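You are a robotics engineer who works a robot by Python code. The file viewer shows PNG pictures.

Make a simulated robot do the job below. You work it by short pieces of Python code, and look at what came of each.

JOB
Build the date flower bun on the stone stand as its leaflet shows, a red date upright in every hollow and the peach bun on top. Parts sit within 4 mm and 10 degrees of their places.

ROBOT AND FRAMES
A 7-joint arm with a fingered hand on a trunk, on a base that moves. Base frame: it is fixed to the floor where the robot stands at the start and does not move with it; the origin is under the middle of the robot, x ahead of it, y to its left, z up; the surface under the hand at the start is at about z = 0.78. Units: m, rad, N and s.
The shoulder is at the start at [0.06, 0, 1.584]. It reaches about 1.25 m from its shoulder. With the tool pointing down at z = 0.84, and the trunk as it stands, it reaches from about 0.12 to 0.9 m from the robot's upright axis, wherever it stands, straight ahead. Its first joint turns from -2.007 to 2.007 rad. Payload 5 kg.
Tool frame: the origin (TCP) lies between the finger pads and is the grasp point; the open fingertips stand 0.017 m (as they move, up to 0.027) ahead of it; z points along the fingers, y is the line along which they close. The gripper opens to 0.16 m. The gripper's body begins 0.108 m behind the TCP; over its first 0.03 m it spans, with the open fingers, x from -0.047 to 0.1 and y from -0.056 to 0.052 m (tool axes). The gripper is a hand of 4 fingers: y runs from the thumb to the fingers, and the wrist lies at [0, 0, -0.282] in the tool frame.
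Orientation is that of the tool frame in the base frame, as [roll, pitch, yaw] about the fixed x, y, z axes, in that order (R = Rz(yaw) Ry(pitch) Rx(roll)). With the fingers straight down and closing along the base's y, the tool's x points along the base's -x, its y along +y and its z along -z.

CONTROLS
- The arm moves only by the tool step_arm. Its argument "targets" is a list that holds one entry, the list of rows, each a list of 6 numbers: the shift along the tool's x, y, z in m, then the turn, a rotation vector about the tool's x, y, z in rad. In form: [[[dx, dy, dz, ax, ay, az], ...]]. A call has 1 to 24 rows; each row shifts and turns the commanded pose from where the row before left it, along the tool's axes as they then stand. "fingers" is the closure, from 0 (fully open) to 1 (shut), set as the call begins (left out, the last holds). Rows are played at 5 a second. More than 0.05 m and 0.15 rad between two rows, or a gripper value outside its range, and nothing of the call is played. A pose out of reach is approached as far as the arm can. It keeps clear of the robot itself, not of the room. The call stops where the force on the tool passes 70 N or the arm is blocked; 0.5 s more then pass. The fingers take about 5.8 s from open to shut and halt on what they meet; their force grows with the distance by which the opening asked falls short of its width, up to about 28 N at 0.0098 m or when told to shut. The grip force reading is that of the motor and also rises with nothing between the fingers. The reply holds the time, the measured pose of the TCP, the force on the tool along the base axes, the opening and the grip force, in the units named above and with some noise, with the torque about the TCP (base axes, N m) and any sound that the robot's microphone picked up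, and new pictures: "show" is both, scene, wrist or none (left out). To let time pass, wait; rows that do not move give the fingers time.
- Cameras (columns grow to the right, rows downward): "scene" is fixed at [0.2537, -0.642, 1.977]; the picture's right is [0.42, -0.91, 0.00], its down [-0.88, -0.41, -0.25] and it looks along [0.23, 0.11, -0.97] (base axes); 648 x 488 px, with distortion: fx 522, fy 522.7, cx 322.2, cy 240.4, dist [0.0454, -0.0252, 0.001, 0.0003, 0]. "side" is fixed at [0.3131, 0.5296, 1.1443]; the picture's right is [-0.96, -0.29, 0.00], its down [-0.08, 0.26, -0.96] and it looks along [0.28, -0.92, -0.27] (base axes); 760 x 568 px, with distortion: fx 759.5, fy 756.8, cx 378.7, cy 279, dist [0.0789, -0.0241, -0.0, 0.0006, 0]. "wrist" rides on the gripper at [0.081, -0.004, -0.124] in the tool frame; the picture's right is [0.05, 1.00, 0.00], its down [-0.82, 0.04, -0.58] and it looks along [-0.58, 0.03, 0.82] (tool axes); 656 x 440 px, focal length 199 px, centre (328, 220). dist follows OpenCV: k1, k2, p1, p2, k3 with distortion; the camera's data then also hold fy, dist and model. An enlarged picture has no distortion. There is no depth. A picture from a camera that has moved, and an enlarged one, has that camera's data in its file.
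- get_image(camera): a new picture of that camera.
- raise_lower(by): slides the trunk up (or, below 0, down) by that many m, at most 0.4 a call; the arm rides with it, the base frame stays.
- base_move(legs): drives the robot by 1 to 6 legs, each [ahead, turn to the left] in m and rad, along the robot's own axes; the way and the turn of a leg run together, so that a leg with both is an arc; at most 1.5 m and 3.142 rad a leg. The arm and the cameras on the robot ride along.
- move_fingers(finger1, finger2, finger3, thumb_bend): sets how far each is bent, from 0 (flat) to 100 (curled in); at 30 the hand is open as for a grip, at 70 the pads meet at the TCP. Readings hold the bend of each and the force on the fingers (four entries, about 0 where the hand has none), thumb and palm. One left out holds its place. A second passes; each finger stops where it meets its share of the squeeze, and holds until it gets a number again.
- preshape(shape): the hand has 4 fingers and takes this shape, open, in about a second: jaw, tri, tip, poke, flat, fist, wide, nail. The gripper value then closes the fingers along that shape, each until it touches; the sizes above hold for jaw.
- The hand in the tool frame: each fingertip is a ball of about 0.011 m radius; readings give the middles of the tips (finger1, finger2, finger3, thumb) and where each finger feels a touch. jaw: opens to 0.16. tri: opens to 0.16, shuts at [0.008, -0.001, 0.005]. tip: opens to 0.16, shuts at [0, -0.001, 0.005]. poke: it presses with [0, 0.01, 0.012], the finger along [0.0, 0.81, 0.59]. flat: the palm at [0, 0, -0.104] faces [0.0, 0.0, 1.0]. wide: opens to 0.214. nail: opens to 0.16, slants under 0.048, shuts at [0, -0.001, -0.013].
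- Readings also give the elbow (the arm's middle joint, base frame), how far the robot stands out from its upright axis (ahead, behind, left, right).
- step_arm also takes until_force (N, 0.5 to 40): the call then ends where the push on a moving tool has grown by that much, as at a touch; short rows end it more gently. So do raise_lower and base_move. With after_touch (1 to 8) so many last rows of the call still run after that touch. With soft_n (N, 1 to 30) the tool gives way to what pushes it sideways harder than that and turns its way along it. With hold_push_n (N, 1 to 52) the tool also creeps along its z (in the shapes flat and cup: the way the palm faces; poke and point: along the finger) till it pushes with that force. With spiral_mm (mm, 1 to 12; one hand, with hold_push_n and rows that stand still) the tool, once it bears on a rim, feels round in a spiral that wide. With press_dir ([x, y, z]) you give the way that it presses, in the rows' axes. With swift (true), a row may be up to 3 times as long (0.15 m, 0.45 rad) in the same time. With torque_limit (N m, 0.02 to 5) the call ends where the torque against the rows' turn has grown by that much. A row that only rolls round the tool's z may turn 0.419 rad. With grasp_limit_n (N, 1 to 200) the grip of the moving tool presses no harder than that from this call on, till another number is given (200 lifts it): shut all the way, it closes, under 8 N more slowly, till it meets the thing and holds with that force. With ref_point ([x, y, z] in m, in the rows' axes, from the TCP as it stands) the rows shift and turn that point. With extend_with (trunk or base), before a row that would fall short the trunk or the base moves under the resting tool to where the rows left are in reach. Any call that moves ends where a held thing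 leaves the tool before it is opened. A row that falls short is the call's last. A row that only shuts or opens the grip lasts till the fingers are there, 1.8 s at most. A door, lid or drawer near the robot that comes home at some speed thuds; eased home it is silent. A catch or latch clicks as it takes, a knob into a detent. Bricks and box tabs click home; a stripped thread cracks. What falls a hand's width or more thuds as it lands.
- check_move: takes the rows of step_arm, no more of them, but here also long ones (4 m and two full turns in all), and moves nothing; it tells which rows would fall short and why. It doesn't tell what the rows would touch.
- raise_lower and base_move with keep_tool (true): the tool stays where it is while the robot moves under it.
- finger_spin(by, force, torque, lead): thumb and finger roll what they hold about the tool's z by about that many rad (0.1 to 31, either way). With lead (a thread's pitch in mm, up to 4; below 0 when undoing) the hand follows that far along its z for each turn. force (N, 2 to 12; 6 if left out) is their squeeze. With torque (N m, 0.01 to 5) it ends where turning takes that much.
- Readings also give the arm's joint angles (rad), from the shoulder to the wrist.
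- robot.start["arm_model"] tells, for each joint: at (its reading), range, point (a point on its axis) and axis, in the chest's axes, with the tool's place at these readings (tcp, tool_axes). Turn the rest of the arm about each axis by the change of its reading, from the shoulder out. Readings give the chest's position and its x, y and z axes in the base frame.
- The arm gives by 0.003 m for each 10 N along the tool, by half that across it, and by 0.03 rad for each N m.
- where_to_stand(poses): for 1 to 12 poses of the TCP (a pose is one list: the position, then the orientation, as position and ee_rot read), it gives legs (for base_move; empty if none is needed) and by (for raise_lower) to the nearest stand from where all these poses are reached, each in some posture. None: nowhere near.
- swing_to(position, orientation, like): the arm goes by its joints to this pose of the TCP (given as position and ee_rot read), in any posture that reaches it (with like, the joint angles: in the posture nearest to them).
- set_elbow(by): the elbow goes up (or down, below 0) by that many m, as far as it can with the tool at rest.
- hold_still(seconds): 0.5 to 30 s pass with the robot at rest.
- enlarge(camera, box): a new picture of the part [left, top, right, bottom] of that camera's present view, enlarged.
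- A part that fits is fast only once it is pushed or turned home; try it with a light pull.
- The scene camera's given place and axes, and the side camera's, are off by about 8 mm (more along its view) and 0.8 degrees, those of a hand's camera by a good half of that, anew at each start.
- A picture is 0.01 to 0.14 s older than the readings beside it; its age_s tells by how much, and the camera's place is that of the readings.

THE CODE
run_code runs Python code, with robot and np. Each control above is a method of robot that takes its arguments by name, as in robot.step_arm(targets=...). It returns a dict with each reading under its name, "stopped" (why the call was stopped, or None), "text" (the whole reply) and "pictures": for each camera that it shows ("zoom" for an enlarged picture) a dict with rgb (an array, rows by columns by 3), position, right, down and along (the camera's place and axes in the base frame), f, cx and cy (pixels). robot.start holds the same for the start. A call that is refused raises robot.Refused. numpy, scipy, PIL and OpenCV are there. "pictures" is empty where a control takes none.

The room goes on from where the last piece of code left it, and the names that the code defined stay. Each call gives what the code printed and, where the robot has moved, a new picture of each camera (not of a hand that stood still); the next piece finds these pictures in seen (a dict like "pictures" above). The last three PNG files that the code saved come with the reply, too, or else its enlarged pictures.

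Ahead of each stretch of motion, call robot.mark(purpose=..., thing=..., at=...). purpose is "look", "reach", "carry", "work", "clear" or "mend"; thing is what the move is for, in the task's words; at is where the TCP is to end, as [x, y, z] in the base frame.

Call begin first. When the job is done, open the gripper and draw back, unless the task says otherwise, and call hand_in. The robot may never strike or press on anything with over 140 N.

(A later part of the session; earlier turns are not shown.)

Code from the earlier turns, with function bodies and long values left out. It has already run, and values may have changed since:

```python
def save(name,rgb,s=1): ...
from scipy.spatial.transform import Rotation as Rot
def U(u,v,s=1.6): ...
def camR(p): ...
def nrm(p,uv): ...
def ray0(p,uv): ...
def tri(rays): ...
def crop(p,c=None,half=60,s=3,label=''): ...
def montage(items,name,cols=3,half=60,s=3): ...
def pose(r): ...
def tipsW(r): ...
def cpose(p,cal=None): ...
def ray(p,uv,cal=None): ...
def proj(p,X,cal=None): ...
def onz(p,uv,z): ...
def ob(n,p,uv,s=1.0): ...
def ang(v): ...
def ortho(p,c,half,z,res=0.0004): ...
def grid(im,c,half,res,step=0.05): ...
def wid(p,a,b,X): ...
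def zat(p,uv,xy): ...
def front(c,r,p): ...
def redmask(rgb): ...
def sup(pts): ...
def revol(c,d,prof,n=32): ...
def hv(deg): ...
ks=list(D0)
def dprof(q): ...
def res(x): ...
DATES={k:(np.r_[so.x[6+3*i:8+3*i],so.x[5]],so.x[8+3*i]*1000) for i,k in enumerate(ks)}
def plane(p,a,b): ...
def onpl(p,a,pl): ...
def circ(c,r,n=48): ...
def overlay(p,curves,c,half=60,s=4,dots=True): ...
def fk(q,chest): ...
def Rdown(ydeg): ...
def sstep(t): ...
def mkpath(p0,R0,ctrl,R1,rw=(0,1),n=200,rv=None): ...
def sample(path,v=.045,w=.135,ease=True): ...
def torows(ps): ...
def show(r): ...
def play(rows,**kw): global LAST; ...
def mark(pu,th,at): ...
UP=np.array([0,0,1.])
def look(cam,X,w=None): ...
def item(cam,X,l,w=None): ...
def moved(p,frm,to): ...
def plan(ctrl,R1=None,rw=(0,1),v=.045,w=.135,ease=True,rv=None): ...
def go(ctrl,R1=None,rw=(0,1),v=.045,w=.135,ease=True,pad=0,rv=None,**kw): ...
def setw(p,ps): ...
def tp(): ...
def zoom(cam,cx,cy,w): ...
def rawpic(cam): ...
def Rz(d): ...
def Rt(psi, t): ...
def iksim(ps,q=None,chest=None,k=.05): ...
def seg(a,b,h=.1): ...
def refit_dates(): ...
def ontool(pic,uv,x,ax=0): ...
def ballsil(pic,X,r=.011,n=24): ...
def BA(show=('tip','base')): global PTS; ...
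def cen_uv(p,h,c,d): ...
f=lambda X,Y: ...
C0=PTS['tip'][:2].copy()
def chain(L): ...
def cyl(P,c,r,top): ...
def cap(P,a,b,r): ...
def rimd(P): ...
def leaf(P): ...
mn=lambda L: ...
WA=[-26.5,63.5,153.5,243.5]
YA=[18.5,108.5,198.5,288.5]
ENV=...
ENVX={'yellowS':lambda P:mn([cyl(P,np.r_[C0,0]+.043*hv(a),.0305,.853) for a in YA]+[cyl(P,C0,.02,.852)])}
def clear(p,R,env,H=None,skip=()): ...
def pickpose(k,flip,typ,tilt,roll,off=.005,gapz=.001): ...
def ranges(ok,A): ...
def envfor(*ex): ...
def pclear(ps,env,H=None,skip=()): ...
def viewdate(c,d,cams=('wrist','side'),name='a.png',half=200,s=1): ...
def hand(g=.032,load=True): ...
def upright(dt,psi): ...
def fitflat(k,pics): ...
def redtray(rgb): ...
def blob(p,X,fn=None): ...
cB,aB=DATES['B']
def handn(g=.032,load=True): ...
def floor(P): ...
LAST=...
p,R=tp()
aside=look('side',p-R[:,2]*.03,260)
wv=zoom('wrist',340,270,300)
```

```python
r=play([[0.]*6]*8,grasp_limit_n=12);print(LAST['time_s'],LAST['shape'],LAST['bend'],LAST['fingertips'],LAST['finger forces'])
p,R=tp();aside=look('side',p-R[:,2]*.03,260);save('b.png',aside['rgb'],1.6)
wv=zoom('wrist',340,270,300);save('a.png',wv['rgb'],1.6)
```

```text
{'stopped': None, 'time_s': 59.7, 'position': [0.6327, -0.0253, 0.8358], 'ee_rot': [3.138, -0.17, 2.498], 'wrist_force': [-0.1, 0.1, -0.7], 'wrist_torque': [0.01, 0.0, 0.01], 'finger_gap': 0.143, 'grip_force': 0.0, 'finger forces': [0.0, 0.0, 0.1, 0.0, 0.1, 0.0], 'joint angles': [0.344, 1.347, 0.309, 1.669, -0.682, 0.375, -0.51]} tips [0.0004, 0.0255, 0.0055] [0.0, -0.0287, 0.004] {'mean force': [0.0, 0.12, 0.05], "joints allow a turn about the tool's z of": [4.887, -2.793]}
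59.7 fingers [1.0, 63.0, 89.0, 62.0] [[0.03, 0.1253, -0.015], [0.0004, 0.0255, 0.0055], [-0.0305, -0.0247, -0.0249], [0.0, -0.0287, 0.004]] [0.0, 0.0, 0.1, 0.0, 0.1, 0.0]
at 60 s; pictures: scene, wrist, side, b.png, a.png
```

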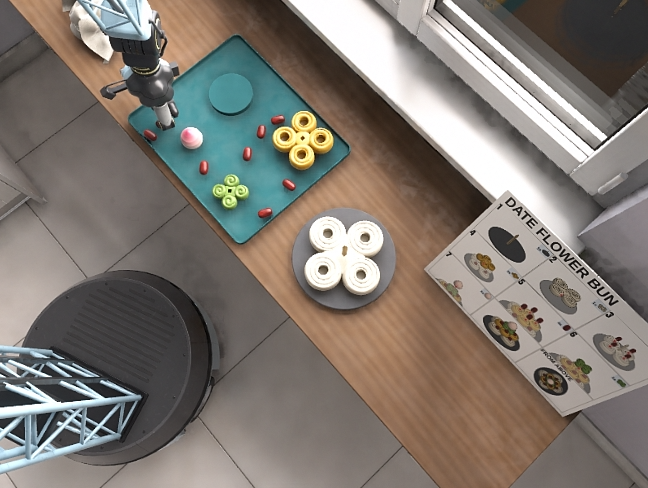

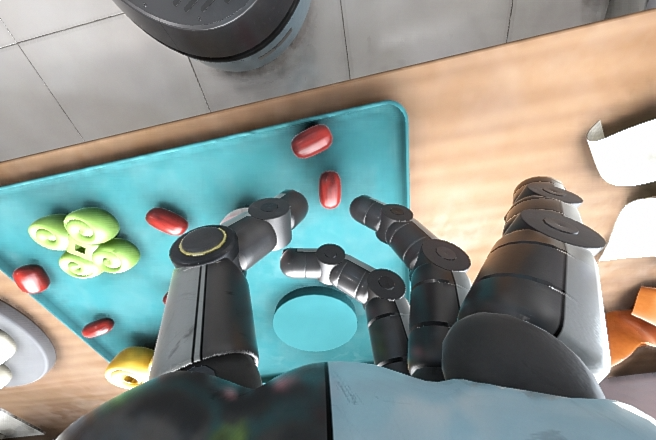

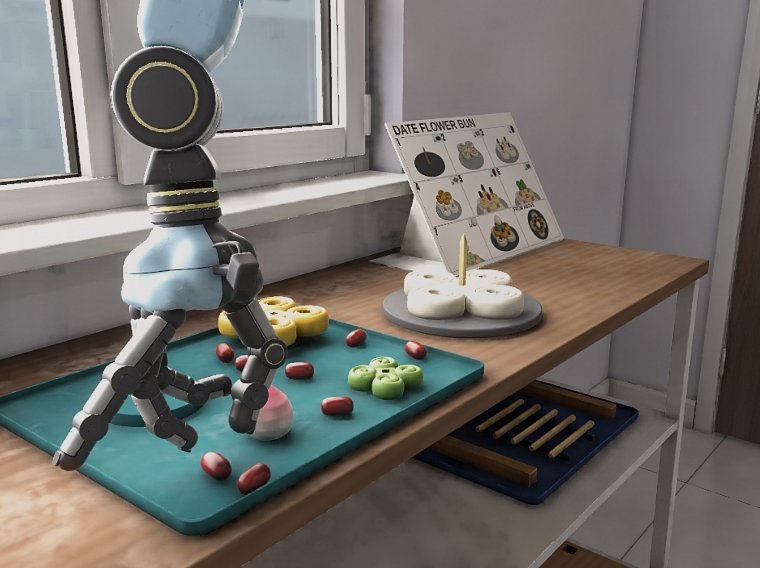

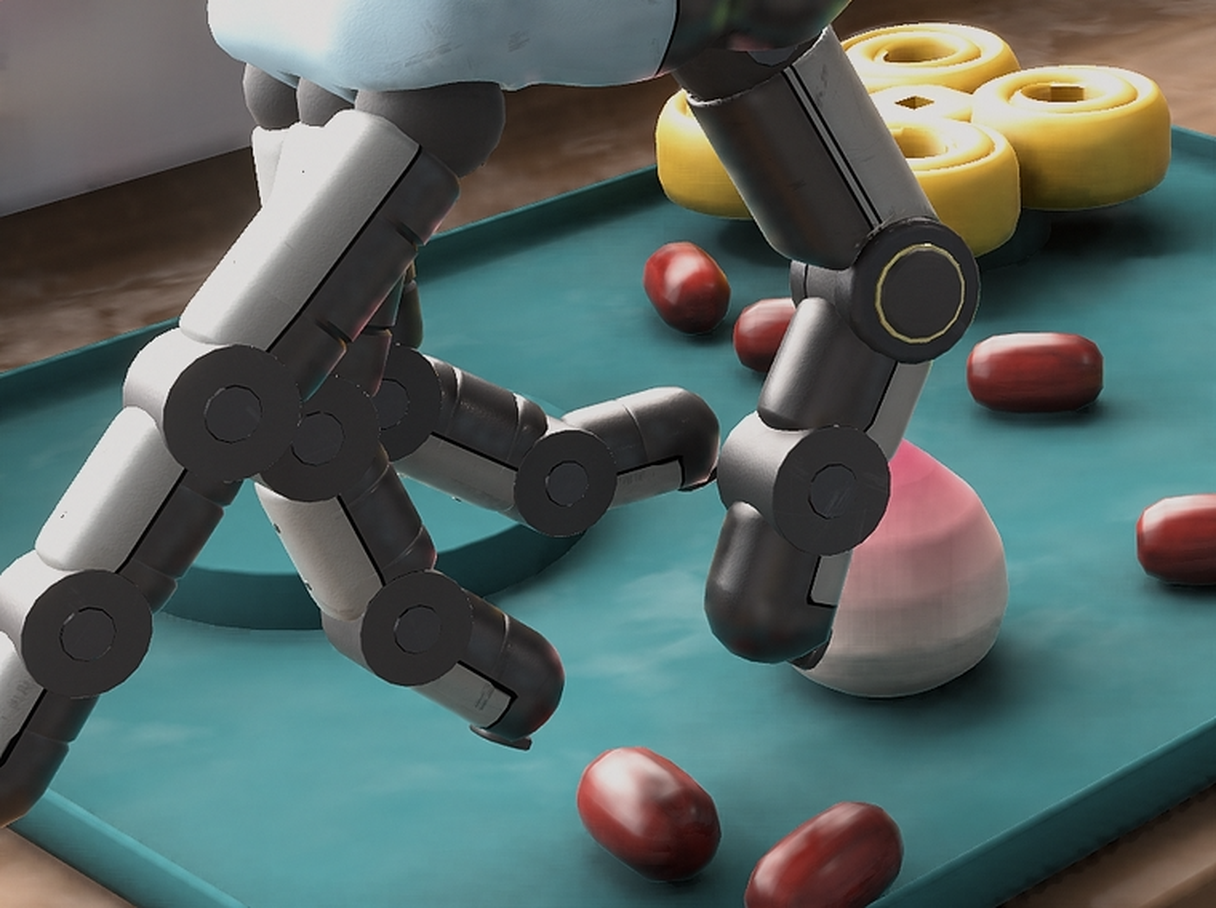

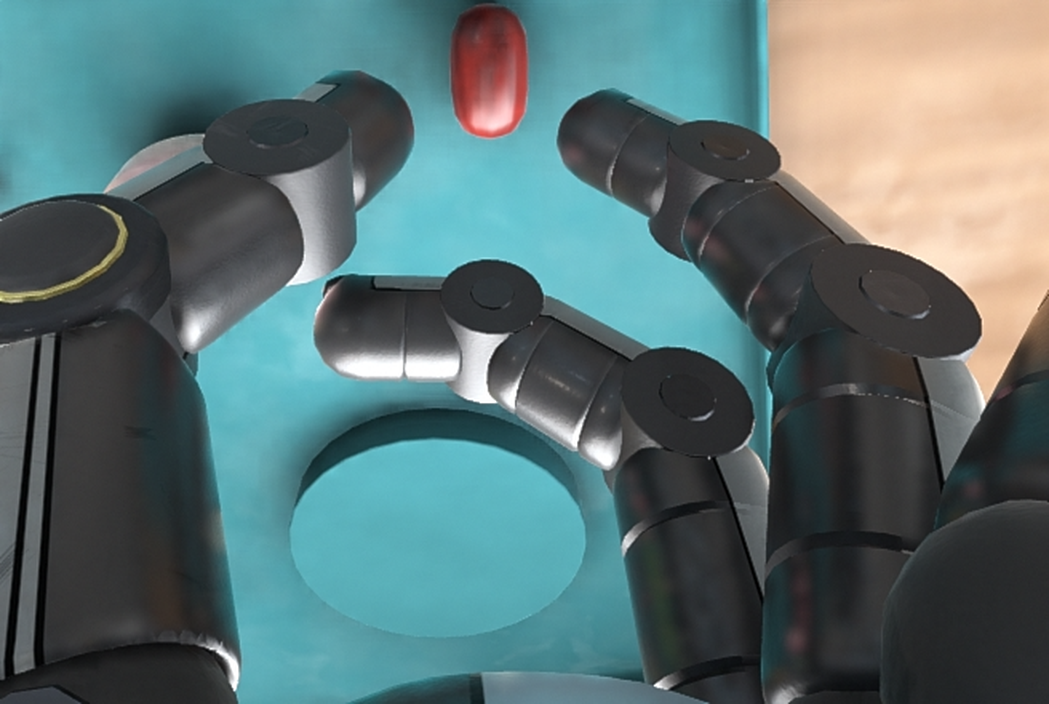

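```python
for n,uv,x in [('f3 pip',(688,398),-.017),('f3 dip',(492,293),-.018),('f2 pip',(895,293),.014),('f2 dip',(725,147),.013),('th dip',(278,132),.015)]: print(n,ontool(wv,U(*uv),x))
for n,uv,x in [('f2 nail f',(531,748),0),('f2 nail b',(472,733),0),('f2 ball',(513,682),0),('th nail',(797,667),0),('th ball',(765,603),0)]: print(n,ontool(aside,U(*uv),x))
def handc(g=.032,f1=True):
    H=hand(g)
    cur=lambda x:np.r_[chain([(x,.035,-.107,.0135),(x,.04,-.044,.0155),(x,.001,-.037,.0145),(x,-.023,-.048,.012)])]
    H['f3']=cur(-.03)
    if not f1: H['f1']=cur(.03)
    H['palm']=handn()['palm'];return H
HAND=handc();PIN=np.array([0,-.001,.005])
for k in ks:
    env={e:f for e,f in ENV.items() if e!='d'+k and not(e=='yellow' and k in'EFG') and not(k=='A' and e=='dB')}
    for flip in(0,1):
        o=[]
        for tilt,roll in((15,0),(30,0),(38,0),(45,0),(50,0)):
            p,R,dt,ct=pickpose(k,flip,'U',tilt,roll,gapz=0);c=clear(p,R,env,skip=('floor',));o.append('%5.1f %s/%s'%(c[0]*1000,c[1],c[2]))
        print(k,flip,'psi %4.0f'%(ang(R[:,0])%360),' | '.join('%-18s'%x for x in o))
print('          ',' '.join('%4.0f'%x for x in range(-60,200,10)))
for rr,zz,AA,ex in((.06,.843,WA,'w'),(.043,.869,YA,'wy')):
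  for th in AA:
    env={e:f for e,f in {**ENV,**{e:f for e,f in ENVX.items() if e[0] in ex}}.items() if e!=ex[-1]+'%d'%th and not(ex=='wy' and e=='yellow') and e[0]!='d'}
    for tilt in(35,45):
        o=[]
        for dl in range(-60,200,10):
            R=Rt(th+dl,90-tilt);p=np.r_[C0,zz]+rr*hv(th)+.006*hv(th+dl)-R@PIN;c=clear(p,R,env,skip=('whiteS','yellowS'));o.append(c[0]*1000)
        print('%6.1f %3d'%(th,tilt),' '.join('%4.0f'%x for x in o))
```

```text
f3 pip [-0.017   0.0345 -0.0477]
f3 dip [-0.018   0.0014 -0.0236]
f2 pip [ 0.014   0.0556 -0.0525]
f2 dip [ 0.013   0.0425 -0.0148]
th dip [ 0.015  -0.0377 -0.0198]
f2 nail f [0.     0.0217 0.0216]
f2 nail b [0.     0.0324 0.0155]
f2 ball [-0.      0.0234  0.0082]
th nail [ 0.     -0.0337  0.0213]
th ball [ 0.     -0.0286  0.0069]
A 0 psi   81  -0.7 tht/rim      |  -0.5 tht/rim      |  -5.1 f3/peach     | -12.0 f3/peach     | -17.6 f3/peach    
A 1 psi  261   2.2 f2t/rim      |   2.4 f2t/rim      |   2.4 f2t/rim      |  -0.0 f3/rim       |  -4.9 f3/rim      
B 0 psi  324   9.5 f1/peach     |   5.5 f3/dA        |  -0.1 f3/dA        |  -5.0 f3/dA        |  -8.1 f3/dA       
B 1 psi  144   9.5 th/peach     |   1.9 th/peach     |  -2.9 th/peach     |  -7.0 th/peach     |  -9.6 th/peach    
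C 0 psi   23   4.0 f2/green     |   1.1 f2/green     |  -1.4 f3/green     |  -8.3 f3/green     | -13.4 f3/green    
C 1 psi  203  -0.3 f3/peach     | -14.3 f3/peach     | -21.8 f3/peach     | -28.0 f3/peach     | -31.2 f3/peach    
D 0 psi   19 -14.0 f1/yellow    | -10.0 f1/yellow    |  -7.7 f1/yellow    |  -6.3 f1/yellow    |  -9.5 f3/green    
D 1 psi  199   4.6 th/yellow    |  -0.8 th/yellow    |  -4.3 th/yellow    |  -7.7 th/yellow    | -10.2 th/yellow   
E 0 psi   15  10.6 f1/riserY    |  11.7 f3/dD        |   5.1 f3/dD        |  -1.5 f3/dD        |  -6.4 f3/dD       
E 1 psi  195   7.3 tht/dF       |   6.3 tht/dF       |   4.8 tht/dF       |   2.2 th/dF        |  -2.2 wrist/sill  
F 0 psi  312  11.3 f1/riserY    |   6.0 f3/dE        |   0.1 f3/dE        |  -5.7 f3/dE        |  -9.8 f3/dE       
F 1 psi  132   9.9 tht/riserY   |   8.9 tht/riserY   |   5.6 wrist/sill   | -18.0 wrist/sill   | -33.3 wrist/sill  
G 0 psi   78  10.6 f1/riserY    |  10.7 tht/rim      |   9.4 tht/rim      |   7.6 th/rim       |   5.5 th/rim      
G 1 psi  258  15.2 f1/rim       |  16.0 f2/floor     |  14.5 f2/floor     |   9.5 f3/floor     |   4.6 f3/floor    
H 0 psi  315  -4.8 f2t/rim      |  -4.3 f2t/rim      |  -4.4 f2t/rim      |  -4.7 f2t/rim      |  -5.0 f2t/rim     
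H 1 psi  135  -3.1 tht/rim      |  -2.8 tht/rim      |  -3.0 tht/rim      |  -3.3 tht/rim      |  -5.4 f3/dG       
            -60  -50  -40  -30  -20  -10    0   10   20   30   40   50   60   70   80   90  100  110  120  130  140  150  160  170  180  190
 -26.5  35  -14  -35  -62  -60  -21   -9  -16  -15   -7    4   10   12   12   12   12   12    5   -4  -14  -20  -10    1    7    5   -0   -5
 -26.5  45   -9  -19  -23  -34  -15   14   14   14   14   14   14   14   14   14   13   11    3   -7  -17  -17   -7   -2    4   12    7   -5
  63.5  35  -14  -13   -3    4    3    9   12   12   12   12   12   12   12   12   12   12    5   -4  -14  -20  -10    1    7    5   -0   -5
  63.5  45   -9   -9   -0   13   14   14   14   14   14   14   14   14   14   14   13   11    3   -7  -17  -17   -7   -2    4   12    7   -5
 153.5  35  -14  -13   -3   11   12   12   12   12   12   12   12   12   12   12   12   12    5   -4  -14  -20  -10    1    7    5   -0   -5
 153.5  45   -9   -9   -0   13   14   14   14   14   14   14   14   14   14   14   13   11    3   -7  -17  -17   -7   -2    4   12    7   -5
 243.5  35  -14  -13   -3   11   12   12   12   12   12   12   12   -8  -30  -47  -43   -5    5   -4  -14  -20  -10    1    7    5   -0   -5
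 243.5  45   -9   -9   -0   13   14   14   14   14   14   14   14   14    1   -3   -4   11    3   -7  -17  -17   -7   -2    4   12    7   -5
  18.5  35   -3    2    9   12   15   14   13   14   16   13   12    9    6    3   -2   -3   -5  -11  -18  -15   -8   -1    3    2    3   -0
  18.5  45   -1    3    9   14   15   14   12   12   14   13   11    9    8    4   -2   -2   -6  -13  -20  -14   -6    1    6    5    8    3
 108.5  35   -3    2    9   12   15   14   13   14   16   13   12    9    6    3   -2   -3   -5  -11  -18  -15   -8   -1    3    2    3   -0
 108.5  45   -1    3    9   14   15   14   12   12   14   13   11    9    8    4   -2   -2   -6  -13  -20  -14   -6    1    6    5    8    3
 198.5  35   -3    2    9   12   15   14   13   14   16   13   12    9    6    3   -2   -3   -5  -11  -18  -15   -8   -1    3    2    3   -0
 198.5  45   -1    3    9   14   15   14   12   12   14   13   11    9    8    4   -2   -2   -6  -13  -20  -14   -6    1    6    5    8    3
 288.5  35   -3    2    9   12   15   14   -9  -34  -54  -39    2    9    6    3   -2   -3   -5  -11  -18  -15   -8   -1    3    2    3   -0
 288.5  45   -1    3    9   14   15   14   11   -6   -9   -6   11    9    8    4   -2   -2   -6  -13  -20  -14   -6    1    6    5    8    3
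at 60 s; pictures: none, as the robot has not moved
```

```python
DATES['B']=fitflat('B',[look('wrist',cB)]);cB,aB=DATES['B']
pg,Rg,dt,ct=pickpose('B',1,'U',22,-3,off=.005,gapz=0);print(pg,dt,ct,clear(pg,Rg,envfor('dB'),skip=('floor',)),[((pg+HAND[n][:,:3]@Rg.T)[:,2]-HAND[n][:,3]).min() for n in('f2t','tht')])
mark('mend','red date',pg)
r=go([pg+UP*.02,pg+UP*.006],Rg,rw=(0,.7),v=.012,pad=2);print(LAST['bend'],LAST['fingertips'])
r=go([pg+UP*.003,pg+UP*.001,pg-UP*.003],Rg,v=.0015,ease=False,until_force=3,grasp_limit_n=5)
print(tipsW(LAST))
P=viewdate(cB,hv(aB),half=215)
```

```text
B fit [ 0.6299 -0.0225] -32.71674553668909 moved [0.0009 0.0003] rms 0.91
[ 0.6366 -0.0248  0.8067] [ 0.9272 -0.      0.3746] [ 0.0017 -0.001   0.0141] (0.010085030407102829, 'th', 'peach') [np.float64(0.785), np.float64(0.7877194202923927)]
{'stopped': None, 'time_s': 61.6, 'position': [0.6369, -0.0268, 0.8114], 'ee_rot': [-3.084, -0.385, 2.548], 'wrist_force': [0.5, -1.1, -0.1], 'wrist_torque': [0.04, -0.02, -0.02], 'finger_gap': 0.143, 'grip_force': 0.1, 'finger forces': [0.0, 0.0, 0.0, 0.1, 0.0, 0.0], 'joint angles': [0.429, 1.504, 0.452, 1.415, -0.607, 0.747, -0.737]} tips [0.0004, 0.0255, 0.0055] [0.0, -0.0287, 0.004] {'mean force': [0.01, -0.07, -0.11], "joints allow a turn about the tool's z of": [4.712, -2.443]}
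rows 5 at [ 0.6369 -0.0268  0.8114] err [ 0.0003 -0.002  -0.0013] [ 0.      0.0019 -0.001 ]
[1.0, 63.0, 94.0, 62.0] [[0.03, 0.1253, -0.015], [0.0004, 0.0255, 0.0055], [-0.0297, -0.0267, -0.0392], [0.0, -0.0287, 0.004]]
{'stopped': "stopped in row 6: the force on the tool changed by as much as was asked; the commanded pose now lies on the row's line, as far along as the tool got", 'time_s': 63.5, 'position': [0.6359, -0.0232, 0.8059], 'ee_rot': [-3.086, -0.385, 2.548], 'wrist_force': [-0.8, -0.3, 2.2], 'wrist_torque': [0.02, -0.02, -0.01], 'finger_gap': 0.143, 'grip_force': 1.5, 'finger forces': [0.0, 2.4, 0.0, 0.0, 0.0, 0.0], 'joint angles': [0.424, 1.515, 0.452, 1.405, -0.607, 0.745, -0.738]} tips [0.0004, 0.0255, 0.0055] [0.0, -0.0287, 0.004] {'touch': [None, [-0.0053, 0.0239, 0.0184], None, None], "joints allow a turn about the tool's z of": [4.712, -2.443], 'stopped in row 6': "the force on the tool changed by as much as was asked; the commanded pose now lies on the row's line, as far along as the tool got"}
rows 6 at [ 0.6359 -0.0232  0.8059] err [-0.0007  0.0016  0.0022] [ 0.0016  0.0009 -0.0018]
[[ 0.6858  0.0951  0.8246]
 [ 0.6475 -0.0007  0.7996]
 [ 0.6595 -0.068   0.8381]
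 [ 0.619  -0.0466  0.8037]]
at 63 s; pictures: scene, wrist, side, a.png
```

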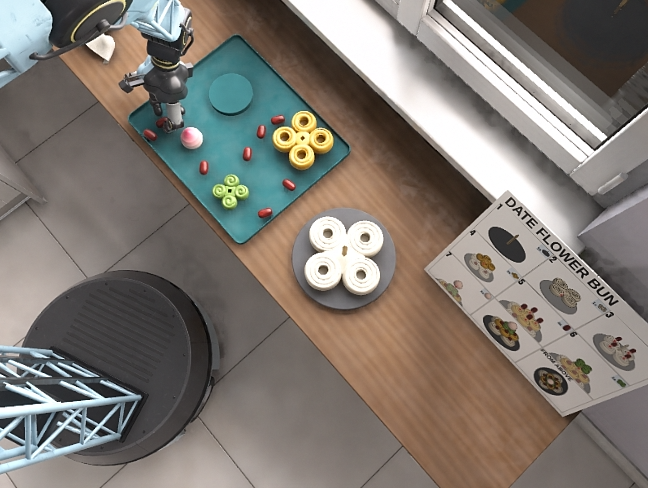

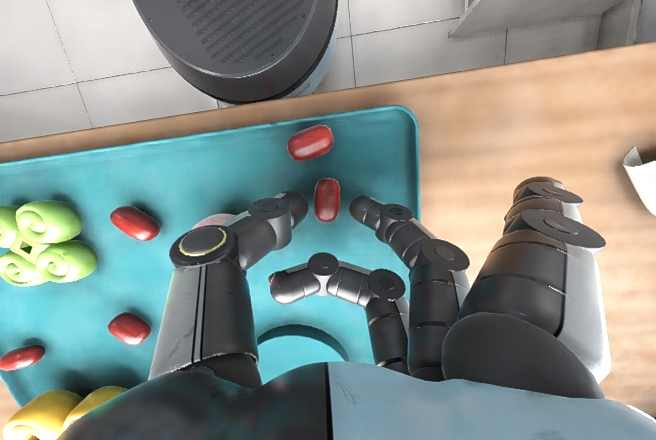

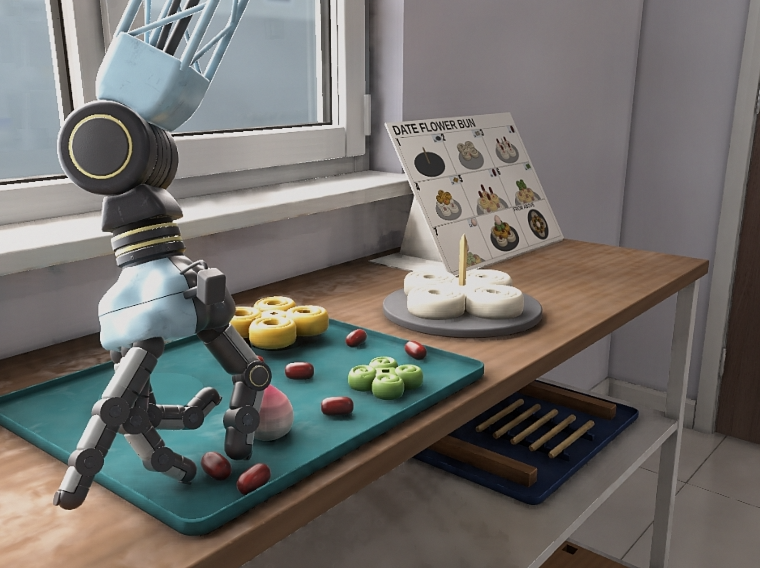

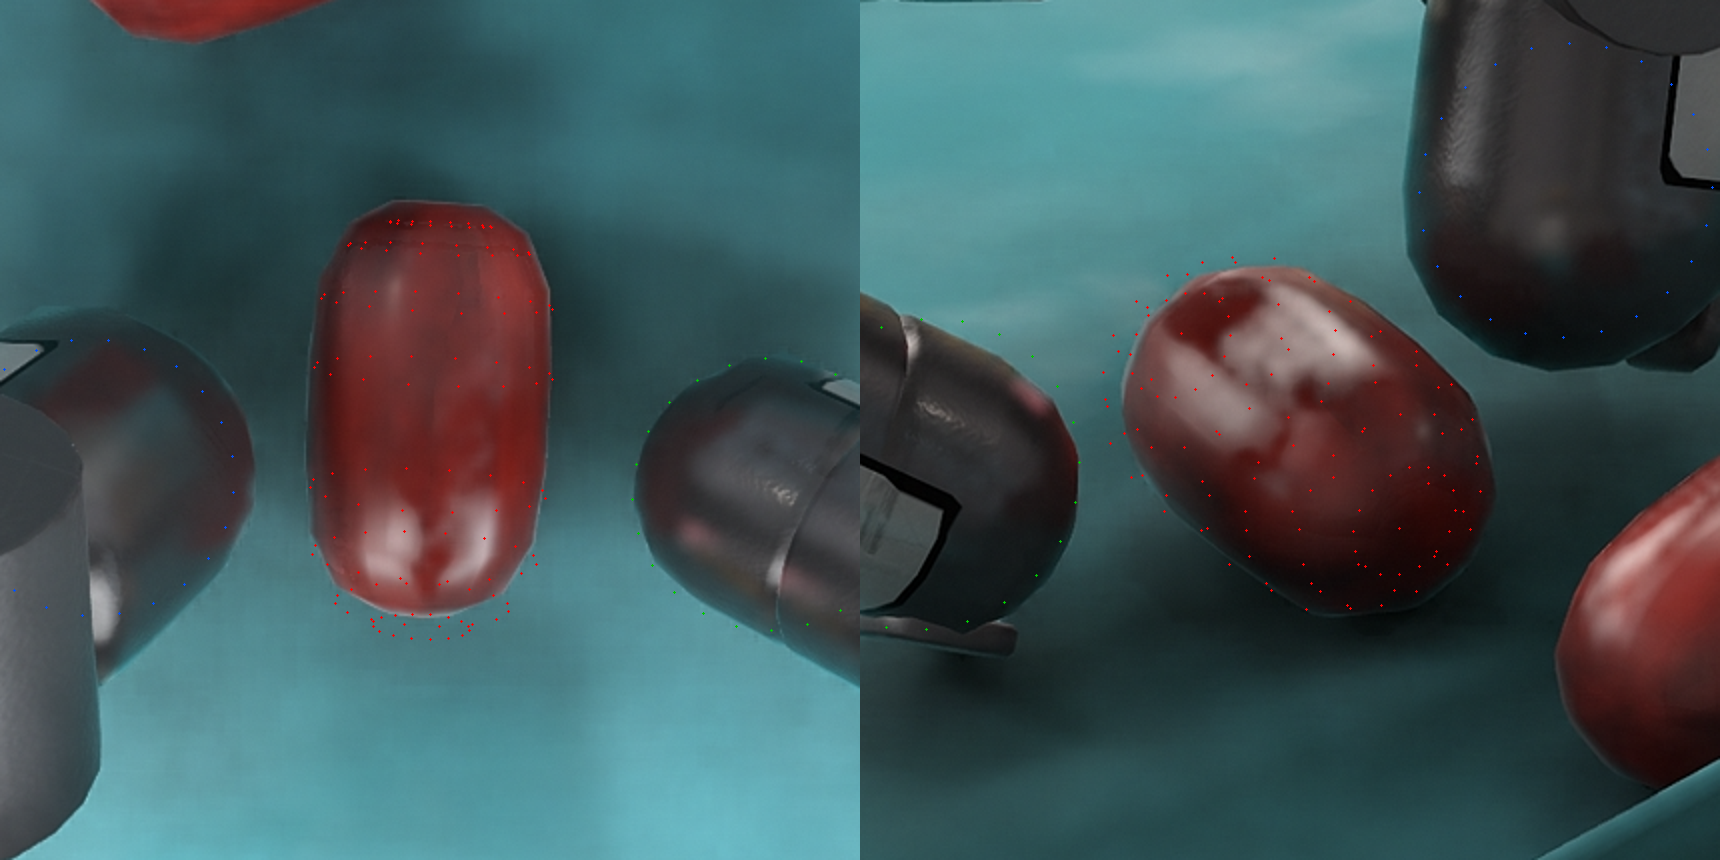

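```python
p,R=tp();Q=Rot.from_rotvec(np.cross(R[:,1],UP)*np.radians(2)).as_matrix();n=p+R@[-.005,.024,.018]
r=go([n+Q@(p-n)-UP*.0004],Q@R,w=.02,ease=False);print(tipsW(LAST))
LAST=robot.move_fingers(finger2=70,thumb_bend=70);show(LAST);print(LAST['bend'])
if min(LAST['finger forces'][1],LAST['finger forces'][4])<3.5: LAST=robot.hold_still(seconds=1);show(LAST)
print(tipsW(LAST),LAST['bend'],LAST['fingertips'])
P=viewdate(cB,hv(aB),half=215)
```

```text
{'stopped': None, 'time_s': 64.4, 'position': [0.6347, -0.0234, 0.8061], 'ee_rot': [-3.115, -0.384, 2.559], 'wrist_force': [-0.6, -1.5, 2.7], 'wrist_torque': [0.02, -0.02, -0.01], 'finger_gap': 0.143, 'grip_force': 1.2, 'finger forces': [0.0, 2.7, 0.0, 0.0, 0.0, 0.1], 'joint angles': [0.445, 1.517, 0.461, 1.417, -0.609, 0.726, -0.757]} tips [0.0004, 0.0255, 0.0055] [0.0, -0.0287, 0.004] {'touch': [None, [-0.0054, 0.0258, 0.0194], None, None], "joints allow a turn about the tool's z of": [4.887, -2.443]}
rows 2 at [ 0.6347 -0.0234  0.8061] err [-0.0008  0.0004  0.0014] [-0.0075  0.0031  0.0001]
[[ 0.6843  0.0944  0.8282]
 [ 0.6464 -0.0008  0.8005]
 [ 0.6596 -0.0693  0.839 ]
 [ 0.6178 -0.0468  0.8031]]
{'stopped': None, 'time_s': 65.7, 'position': [0.6359, -0.0249, 0.806], 'ee_rot': [-3.116, -0.386, 2.56], 'wrist_force': [-0.6, -3.4, 5.2], 'wrist_torque': [-0.17, 0.11, 0.08], 'finger_gap': 0.14, 'grip_force': 3.0, 'finger forces': [0.1, 0.0, 0.0, 0.0, 5.1, 0.0], 'joint angles': [0.449, 1.515, 0.463, 1.419, -0.609, 0.728, -0.761]} tips [0.0002, 0.0276, 0.0067] [0.0004, -0.0262, 0.0062] {'mean force': [-0.35, -1.54, 3.69], 'touch': [None, None, None, [-0.0079, -0.0293, 0.0213]]}
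[1.0, 61.0, 99.0, 65.0]
{'stopped': None, 'time_s': 66.7, 'position': [0.6359, -0.0251, 0.8061], 'ee_rot': [-3.116, -0.386, 2.56], 'wrist_force': [0.1, -2.0, 6.1], 'wrist_torque': [-0.26, 0.07, 0.04], 'finger_gap': 0.14, 'grip_force': 3.2, 'finger forces': [0.1, 0.0, 0.0, 0.1, 6.3, 0.0], 'joint angles': [0.447, 1.515, 0.463, 1.417, -0.607, 0.73, -0.761]} tips [0.0002, 0.0276, 0.0067] [0.0005, -0.0249, 0.0059] {'mean force': [-0.67, -2.57, 6.2], 'touch': [None, None, None, [-0.0077, -0.0287, 0.0209]]}
[[ 0.6854  0.0927  0.8283]
 [ 0.6485 -0.0006  0.7993]
 [ 0.6625 -0.0717  0.8434]
 [ 0.6201 -0.0447  0.8014]] [1.0, 61.0, 100.0, 66.0] [[0.03, 0.1253, -0.015], [0.0002, 0.0276, 0.0067], [-0.0303, -0.0257, -0.0519], [0.0005, -0.0249, 0.0059]]
at 67 s; pictures: scene, wrist, side, a.png
```

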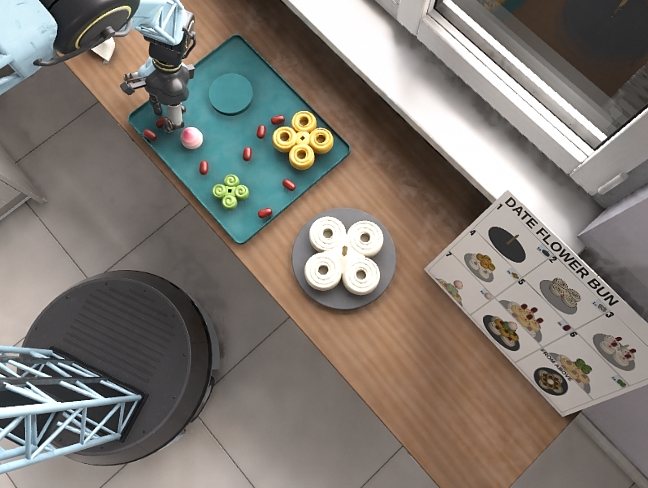

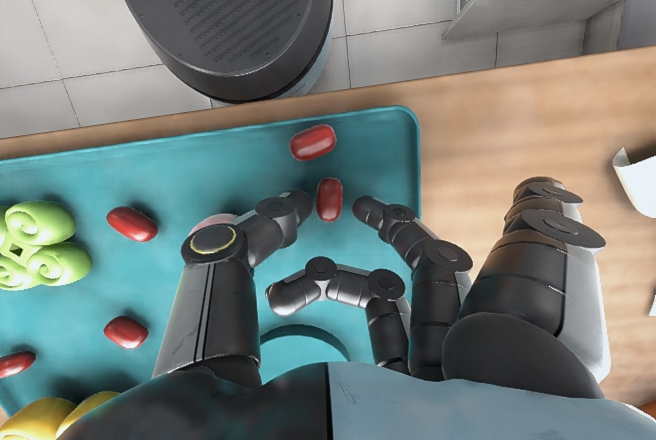

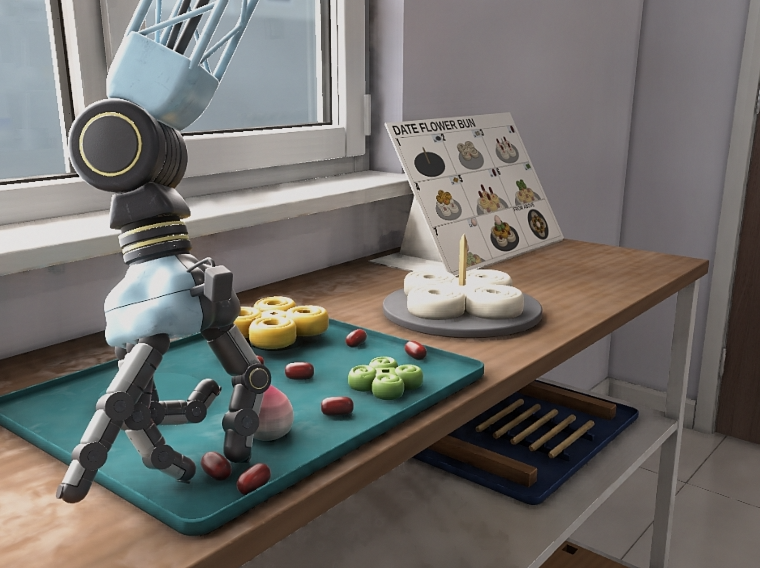

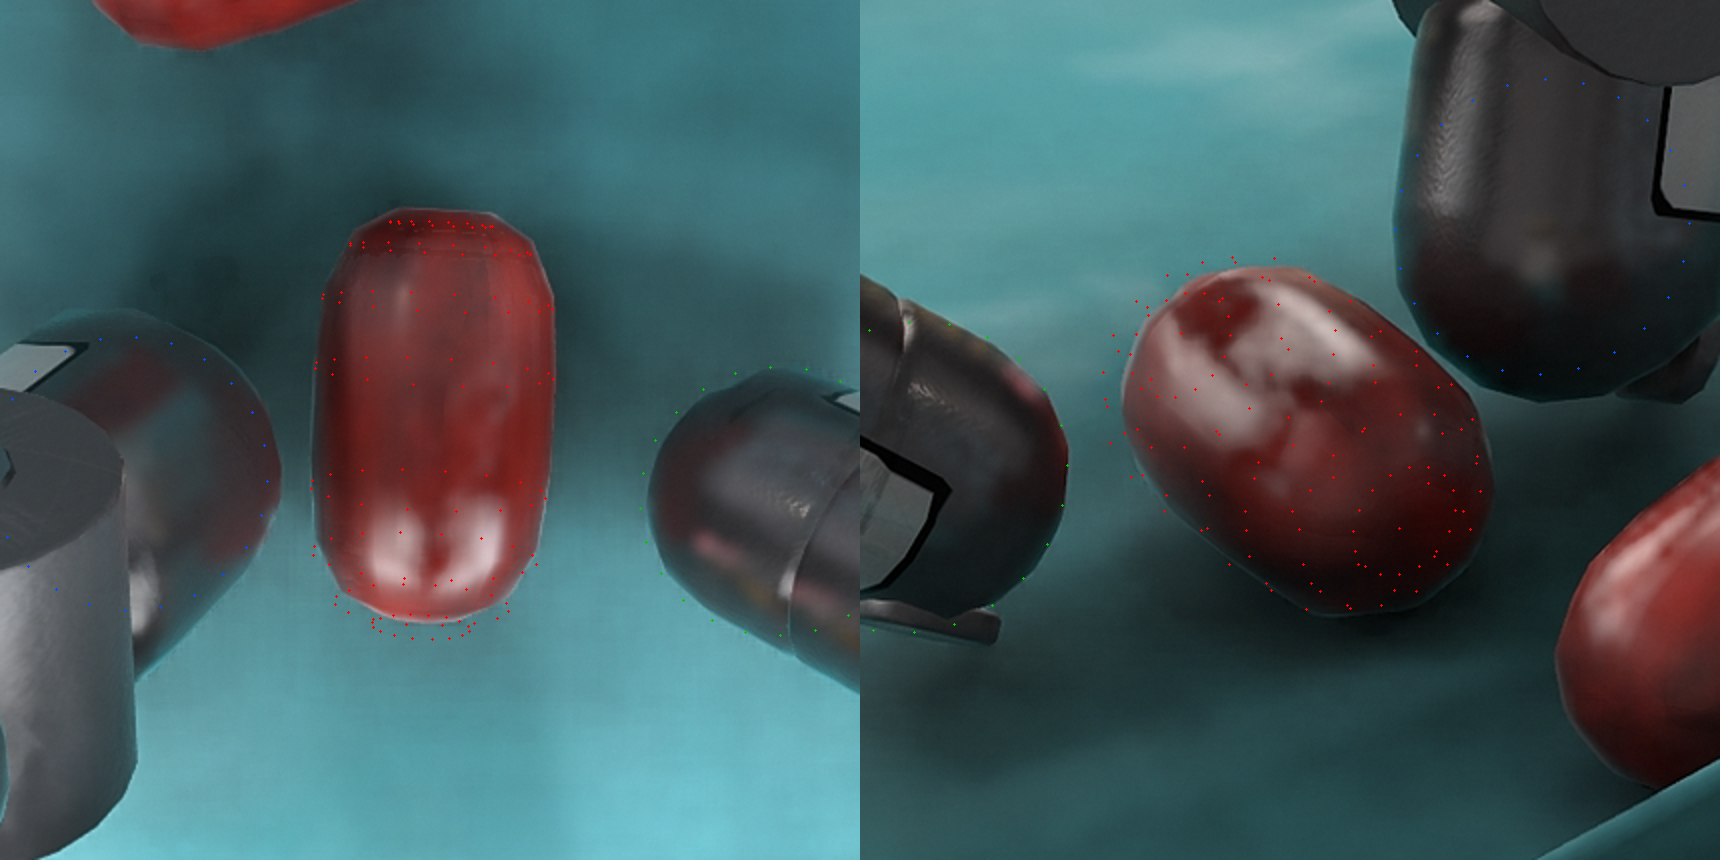

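```python
p,R=tp();Q=Rot.from_rotvec(np.cross(R[:,1],UP)*np.radians(-1.2)).as_matrix();n=p+R@[-.005,.024,.018]
r=go([n+Q@(p-n)+UP*.001],Q@R,w=.02,ease=False,pad=3);print(tipsW(LAST),LAST['bend'])
P=viewdate(cB,hv(aB),half=215)
```

```text
{'stopped': None, 'time_s': 67.8, 'position': [0.6357, -0.0231, 0.8059], 'ee_rot': [-3.1, -0.382, 2.552], 'wrist_force': [0.3, -0.6, 1.2], 'wrist_torque': [0.0, 0.01, 0.01], 'finger_gap': 0.1384, 'grip_force': 0.0, 'finger forces': [0.1, 0.1, 0.1, 0.0, 0.1, 0.0], 'joint angles': [0.433, 1.511, 0.454, 1.419, -0.607, 0.731, -0.745]} tips [0.0002, 0.0276, 0.0067] [0.0002, -0.0239, 0.0069] {'mean force': [0.25, -0.2, 0.2], "joints allow a turn about the tool's z of": [4.712, -2.443]}
rows 2 at [ 0.6357 -0.0231  0.8059] err [-0.0004  0.0017 -0.0017] [ 0.003  -0.0065 -0.002 ]
[[ 0.6855  0.0949  0.8262]
 [ 0.6483  0.0013  0.7987]
 [ 0.6624 -0.0693  0.8437]
 [ 0.6203 -0.0419  0.8005]] [1.0, 61.0, 100.0, 66.0]
at 68 s; pictures: scene, wrist, side, a.png
```

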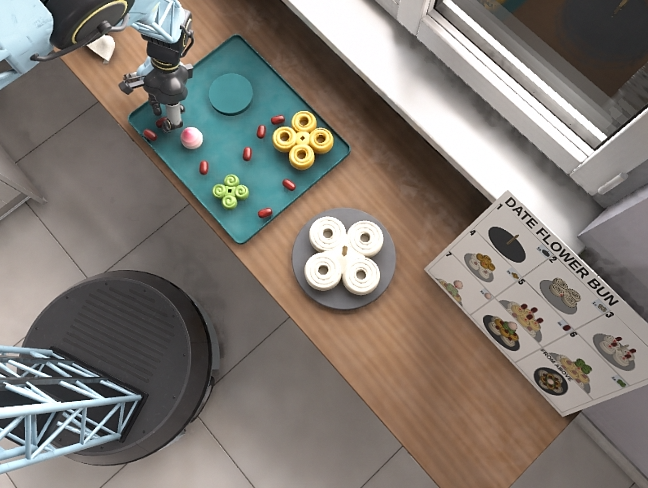

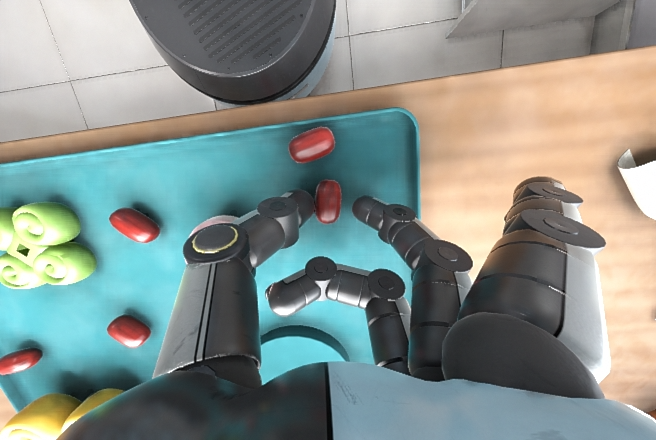

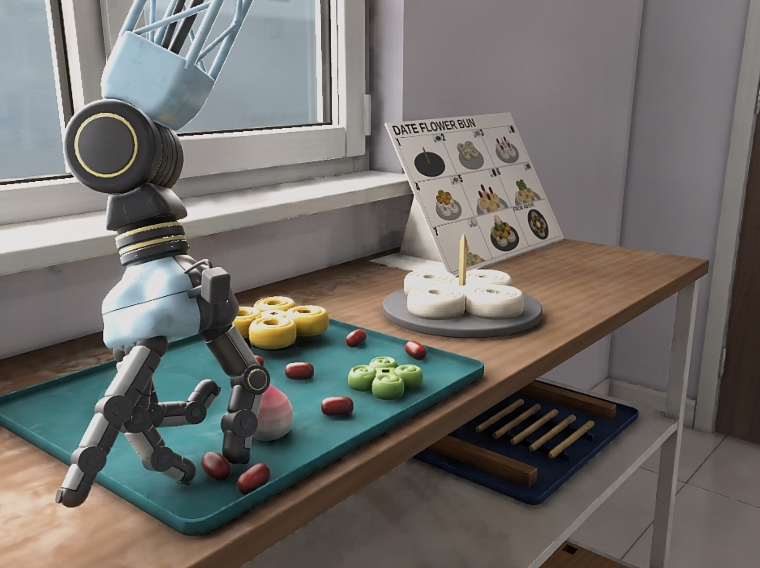

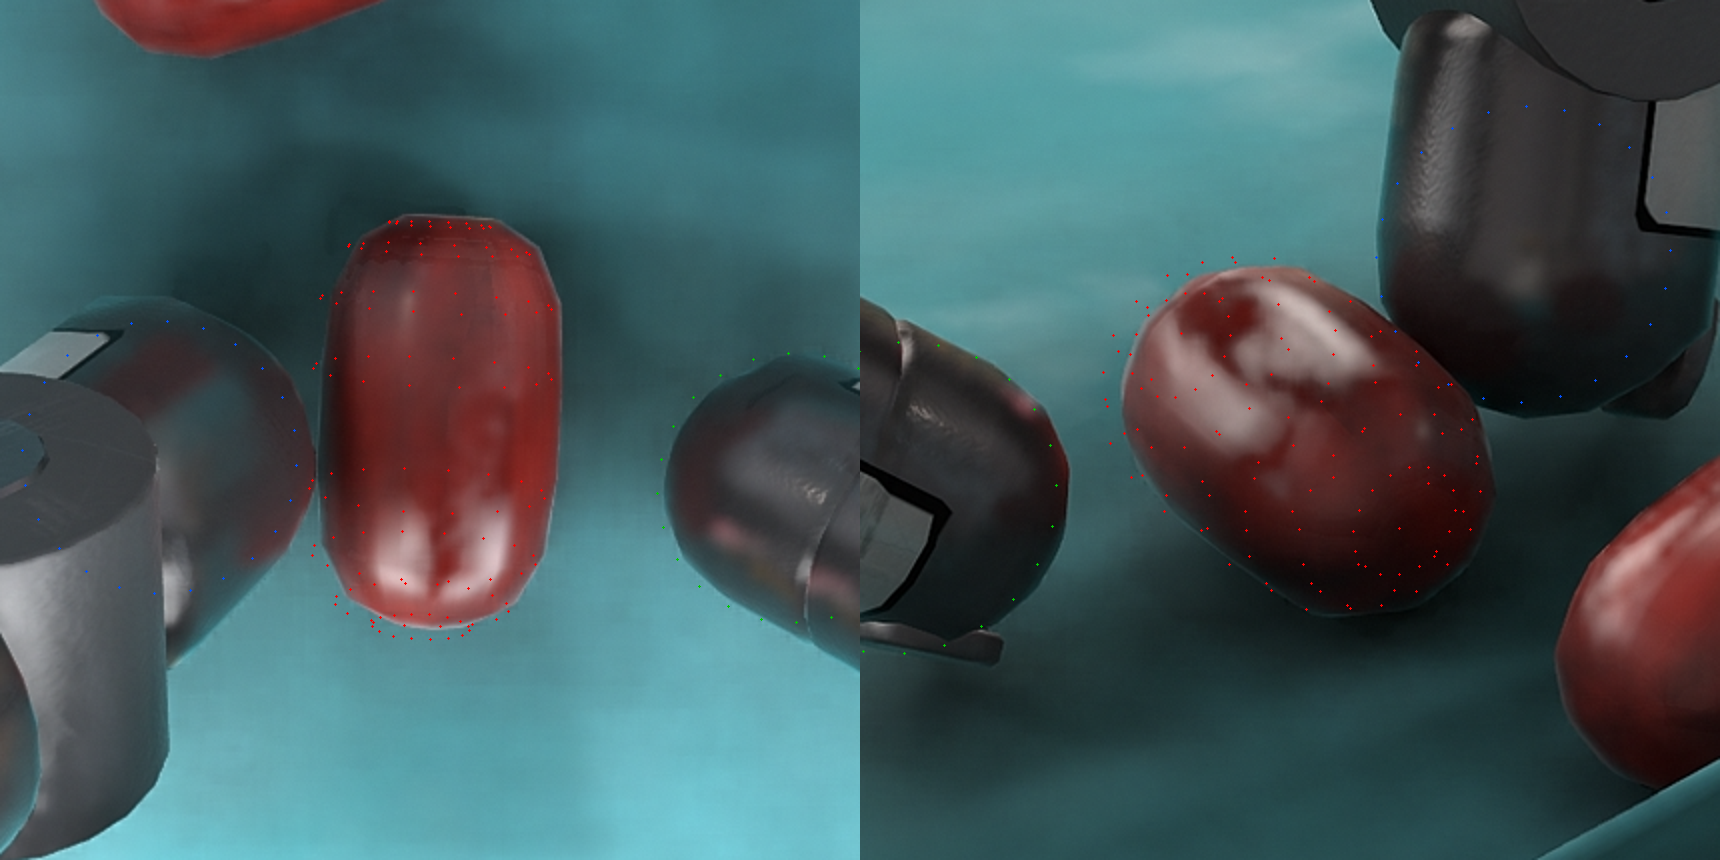

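```python
LAST=robot.move_fingers(finger2=70,thumb_bend=70);show(LAST);print(LAST['bend'])
for i in range(3):
    if min(LAST['finger forces'][1],LAST['finger forces'][4])>=3.5 or max(LAST['finger forces'])>4.5: break
    LAST=robot.hold_still(seconds=.7);print(LAST['finger forces'],LAST['fingertips'],LAST.get('touch'))
print(tipsW(LAST),LAST['bend'],LAST['fingertips'])
P=viewdate(cB,hv(aB),half=215)
```

```text
{'stopped': None, 'time_s': 69.1, 'position': [0.6357, -0.0231, 0.8059], 'ee_rot': [-3.1, -0.382, 2.552], 'wrist_force': [0.0, 0.1, 0.9], 'wrist_torque': [0.0, 0.03, 0.02], 'finger_gap': 0.1282, 'grip_force': 1.6, 'finger forces': [0.0, 1.3, 0.0, 0.1, 1.8, 0.0], 'joint angles': [0.433, 1.511, 0.454, 1.419, -0.607, 0.731, -0.745]} tips [0.0, 0.0241, 0.0071] [0.0006, -0.0137, 0.0053] {'mean force': [-0.25, -0.02, 0.41], 'touch': [None, [-0.0017, 0.016, 0.0093], None, [-0.0006, -0.0032, 0.008]]}
[1.0, 63.0, 100.0, 70.0]
[0.0, 3.6, 0.0, 0.1, 2.5, 0.0] [[0.03, 0.1253, -0.015], [0.0, 0.0261, 0.007], [-0.0303, -0.0257, -0.0519], [0.0, -0.0127, 0.0042]] [None, [-0.0029, 0.0199, 0.0122], None, [-0.0012, -0.0007, 0.0082]]
[0.1, 3.5, 0.1, 0.0, 2.5, 0.0] [[0.03, 0.1253, -0.015], [0.0, 0.0261, 0.007], [-0.0303, -0.0257, -0.0519], [0.0, -0.0127, 0.0042]] [None, [-0.003, 0.0197, 0.0128], None, [-0.0007, -0.0012, 0.0081]]
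[0.1, 3.7, 0.1, 0.1, 2.5, 0.0] [[0.03, 0.1253, -0.015], [0.0, 0.0261, 0.007], [-0.0303, -0.0257, -0.0519], [0.0, -0.0127, 0.0042]] [None, [-0.0027, 0.0203, 0.0128], None, [-0.0007, -0.0009, 0.0076]]
[[ 0.6855  0.0947  0.8265]
 [ 0.6475 -0.0002  0.7987]
 [ 0.6624 -0.0695  0.844 ]
 [ 0.6274 -0.0332  0.8028]] [1.0, 62.0, 100.0, 70.0] [[0.03, 0.1253, -0.015], [0.0, 0.0261, 0.007], [-0.0303, -0.0257, -0.0519], [0.0, -0.0127, 0.0042]]
at 71 s; pictures: scene, wrist, side, a.png
```

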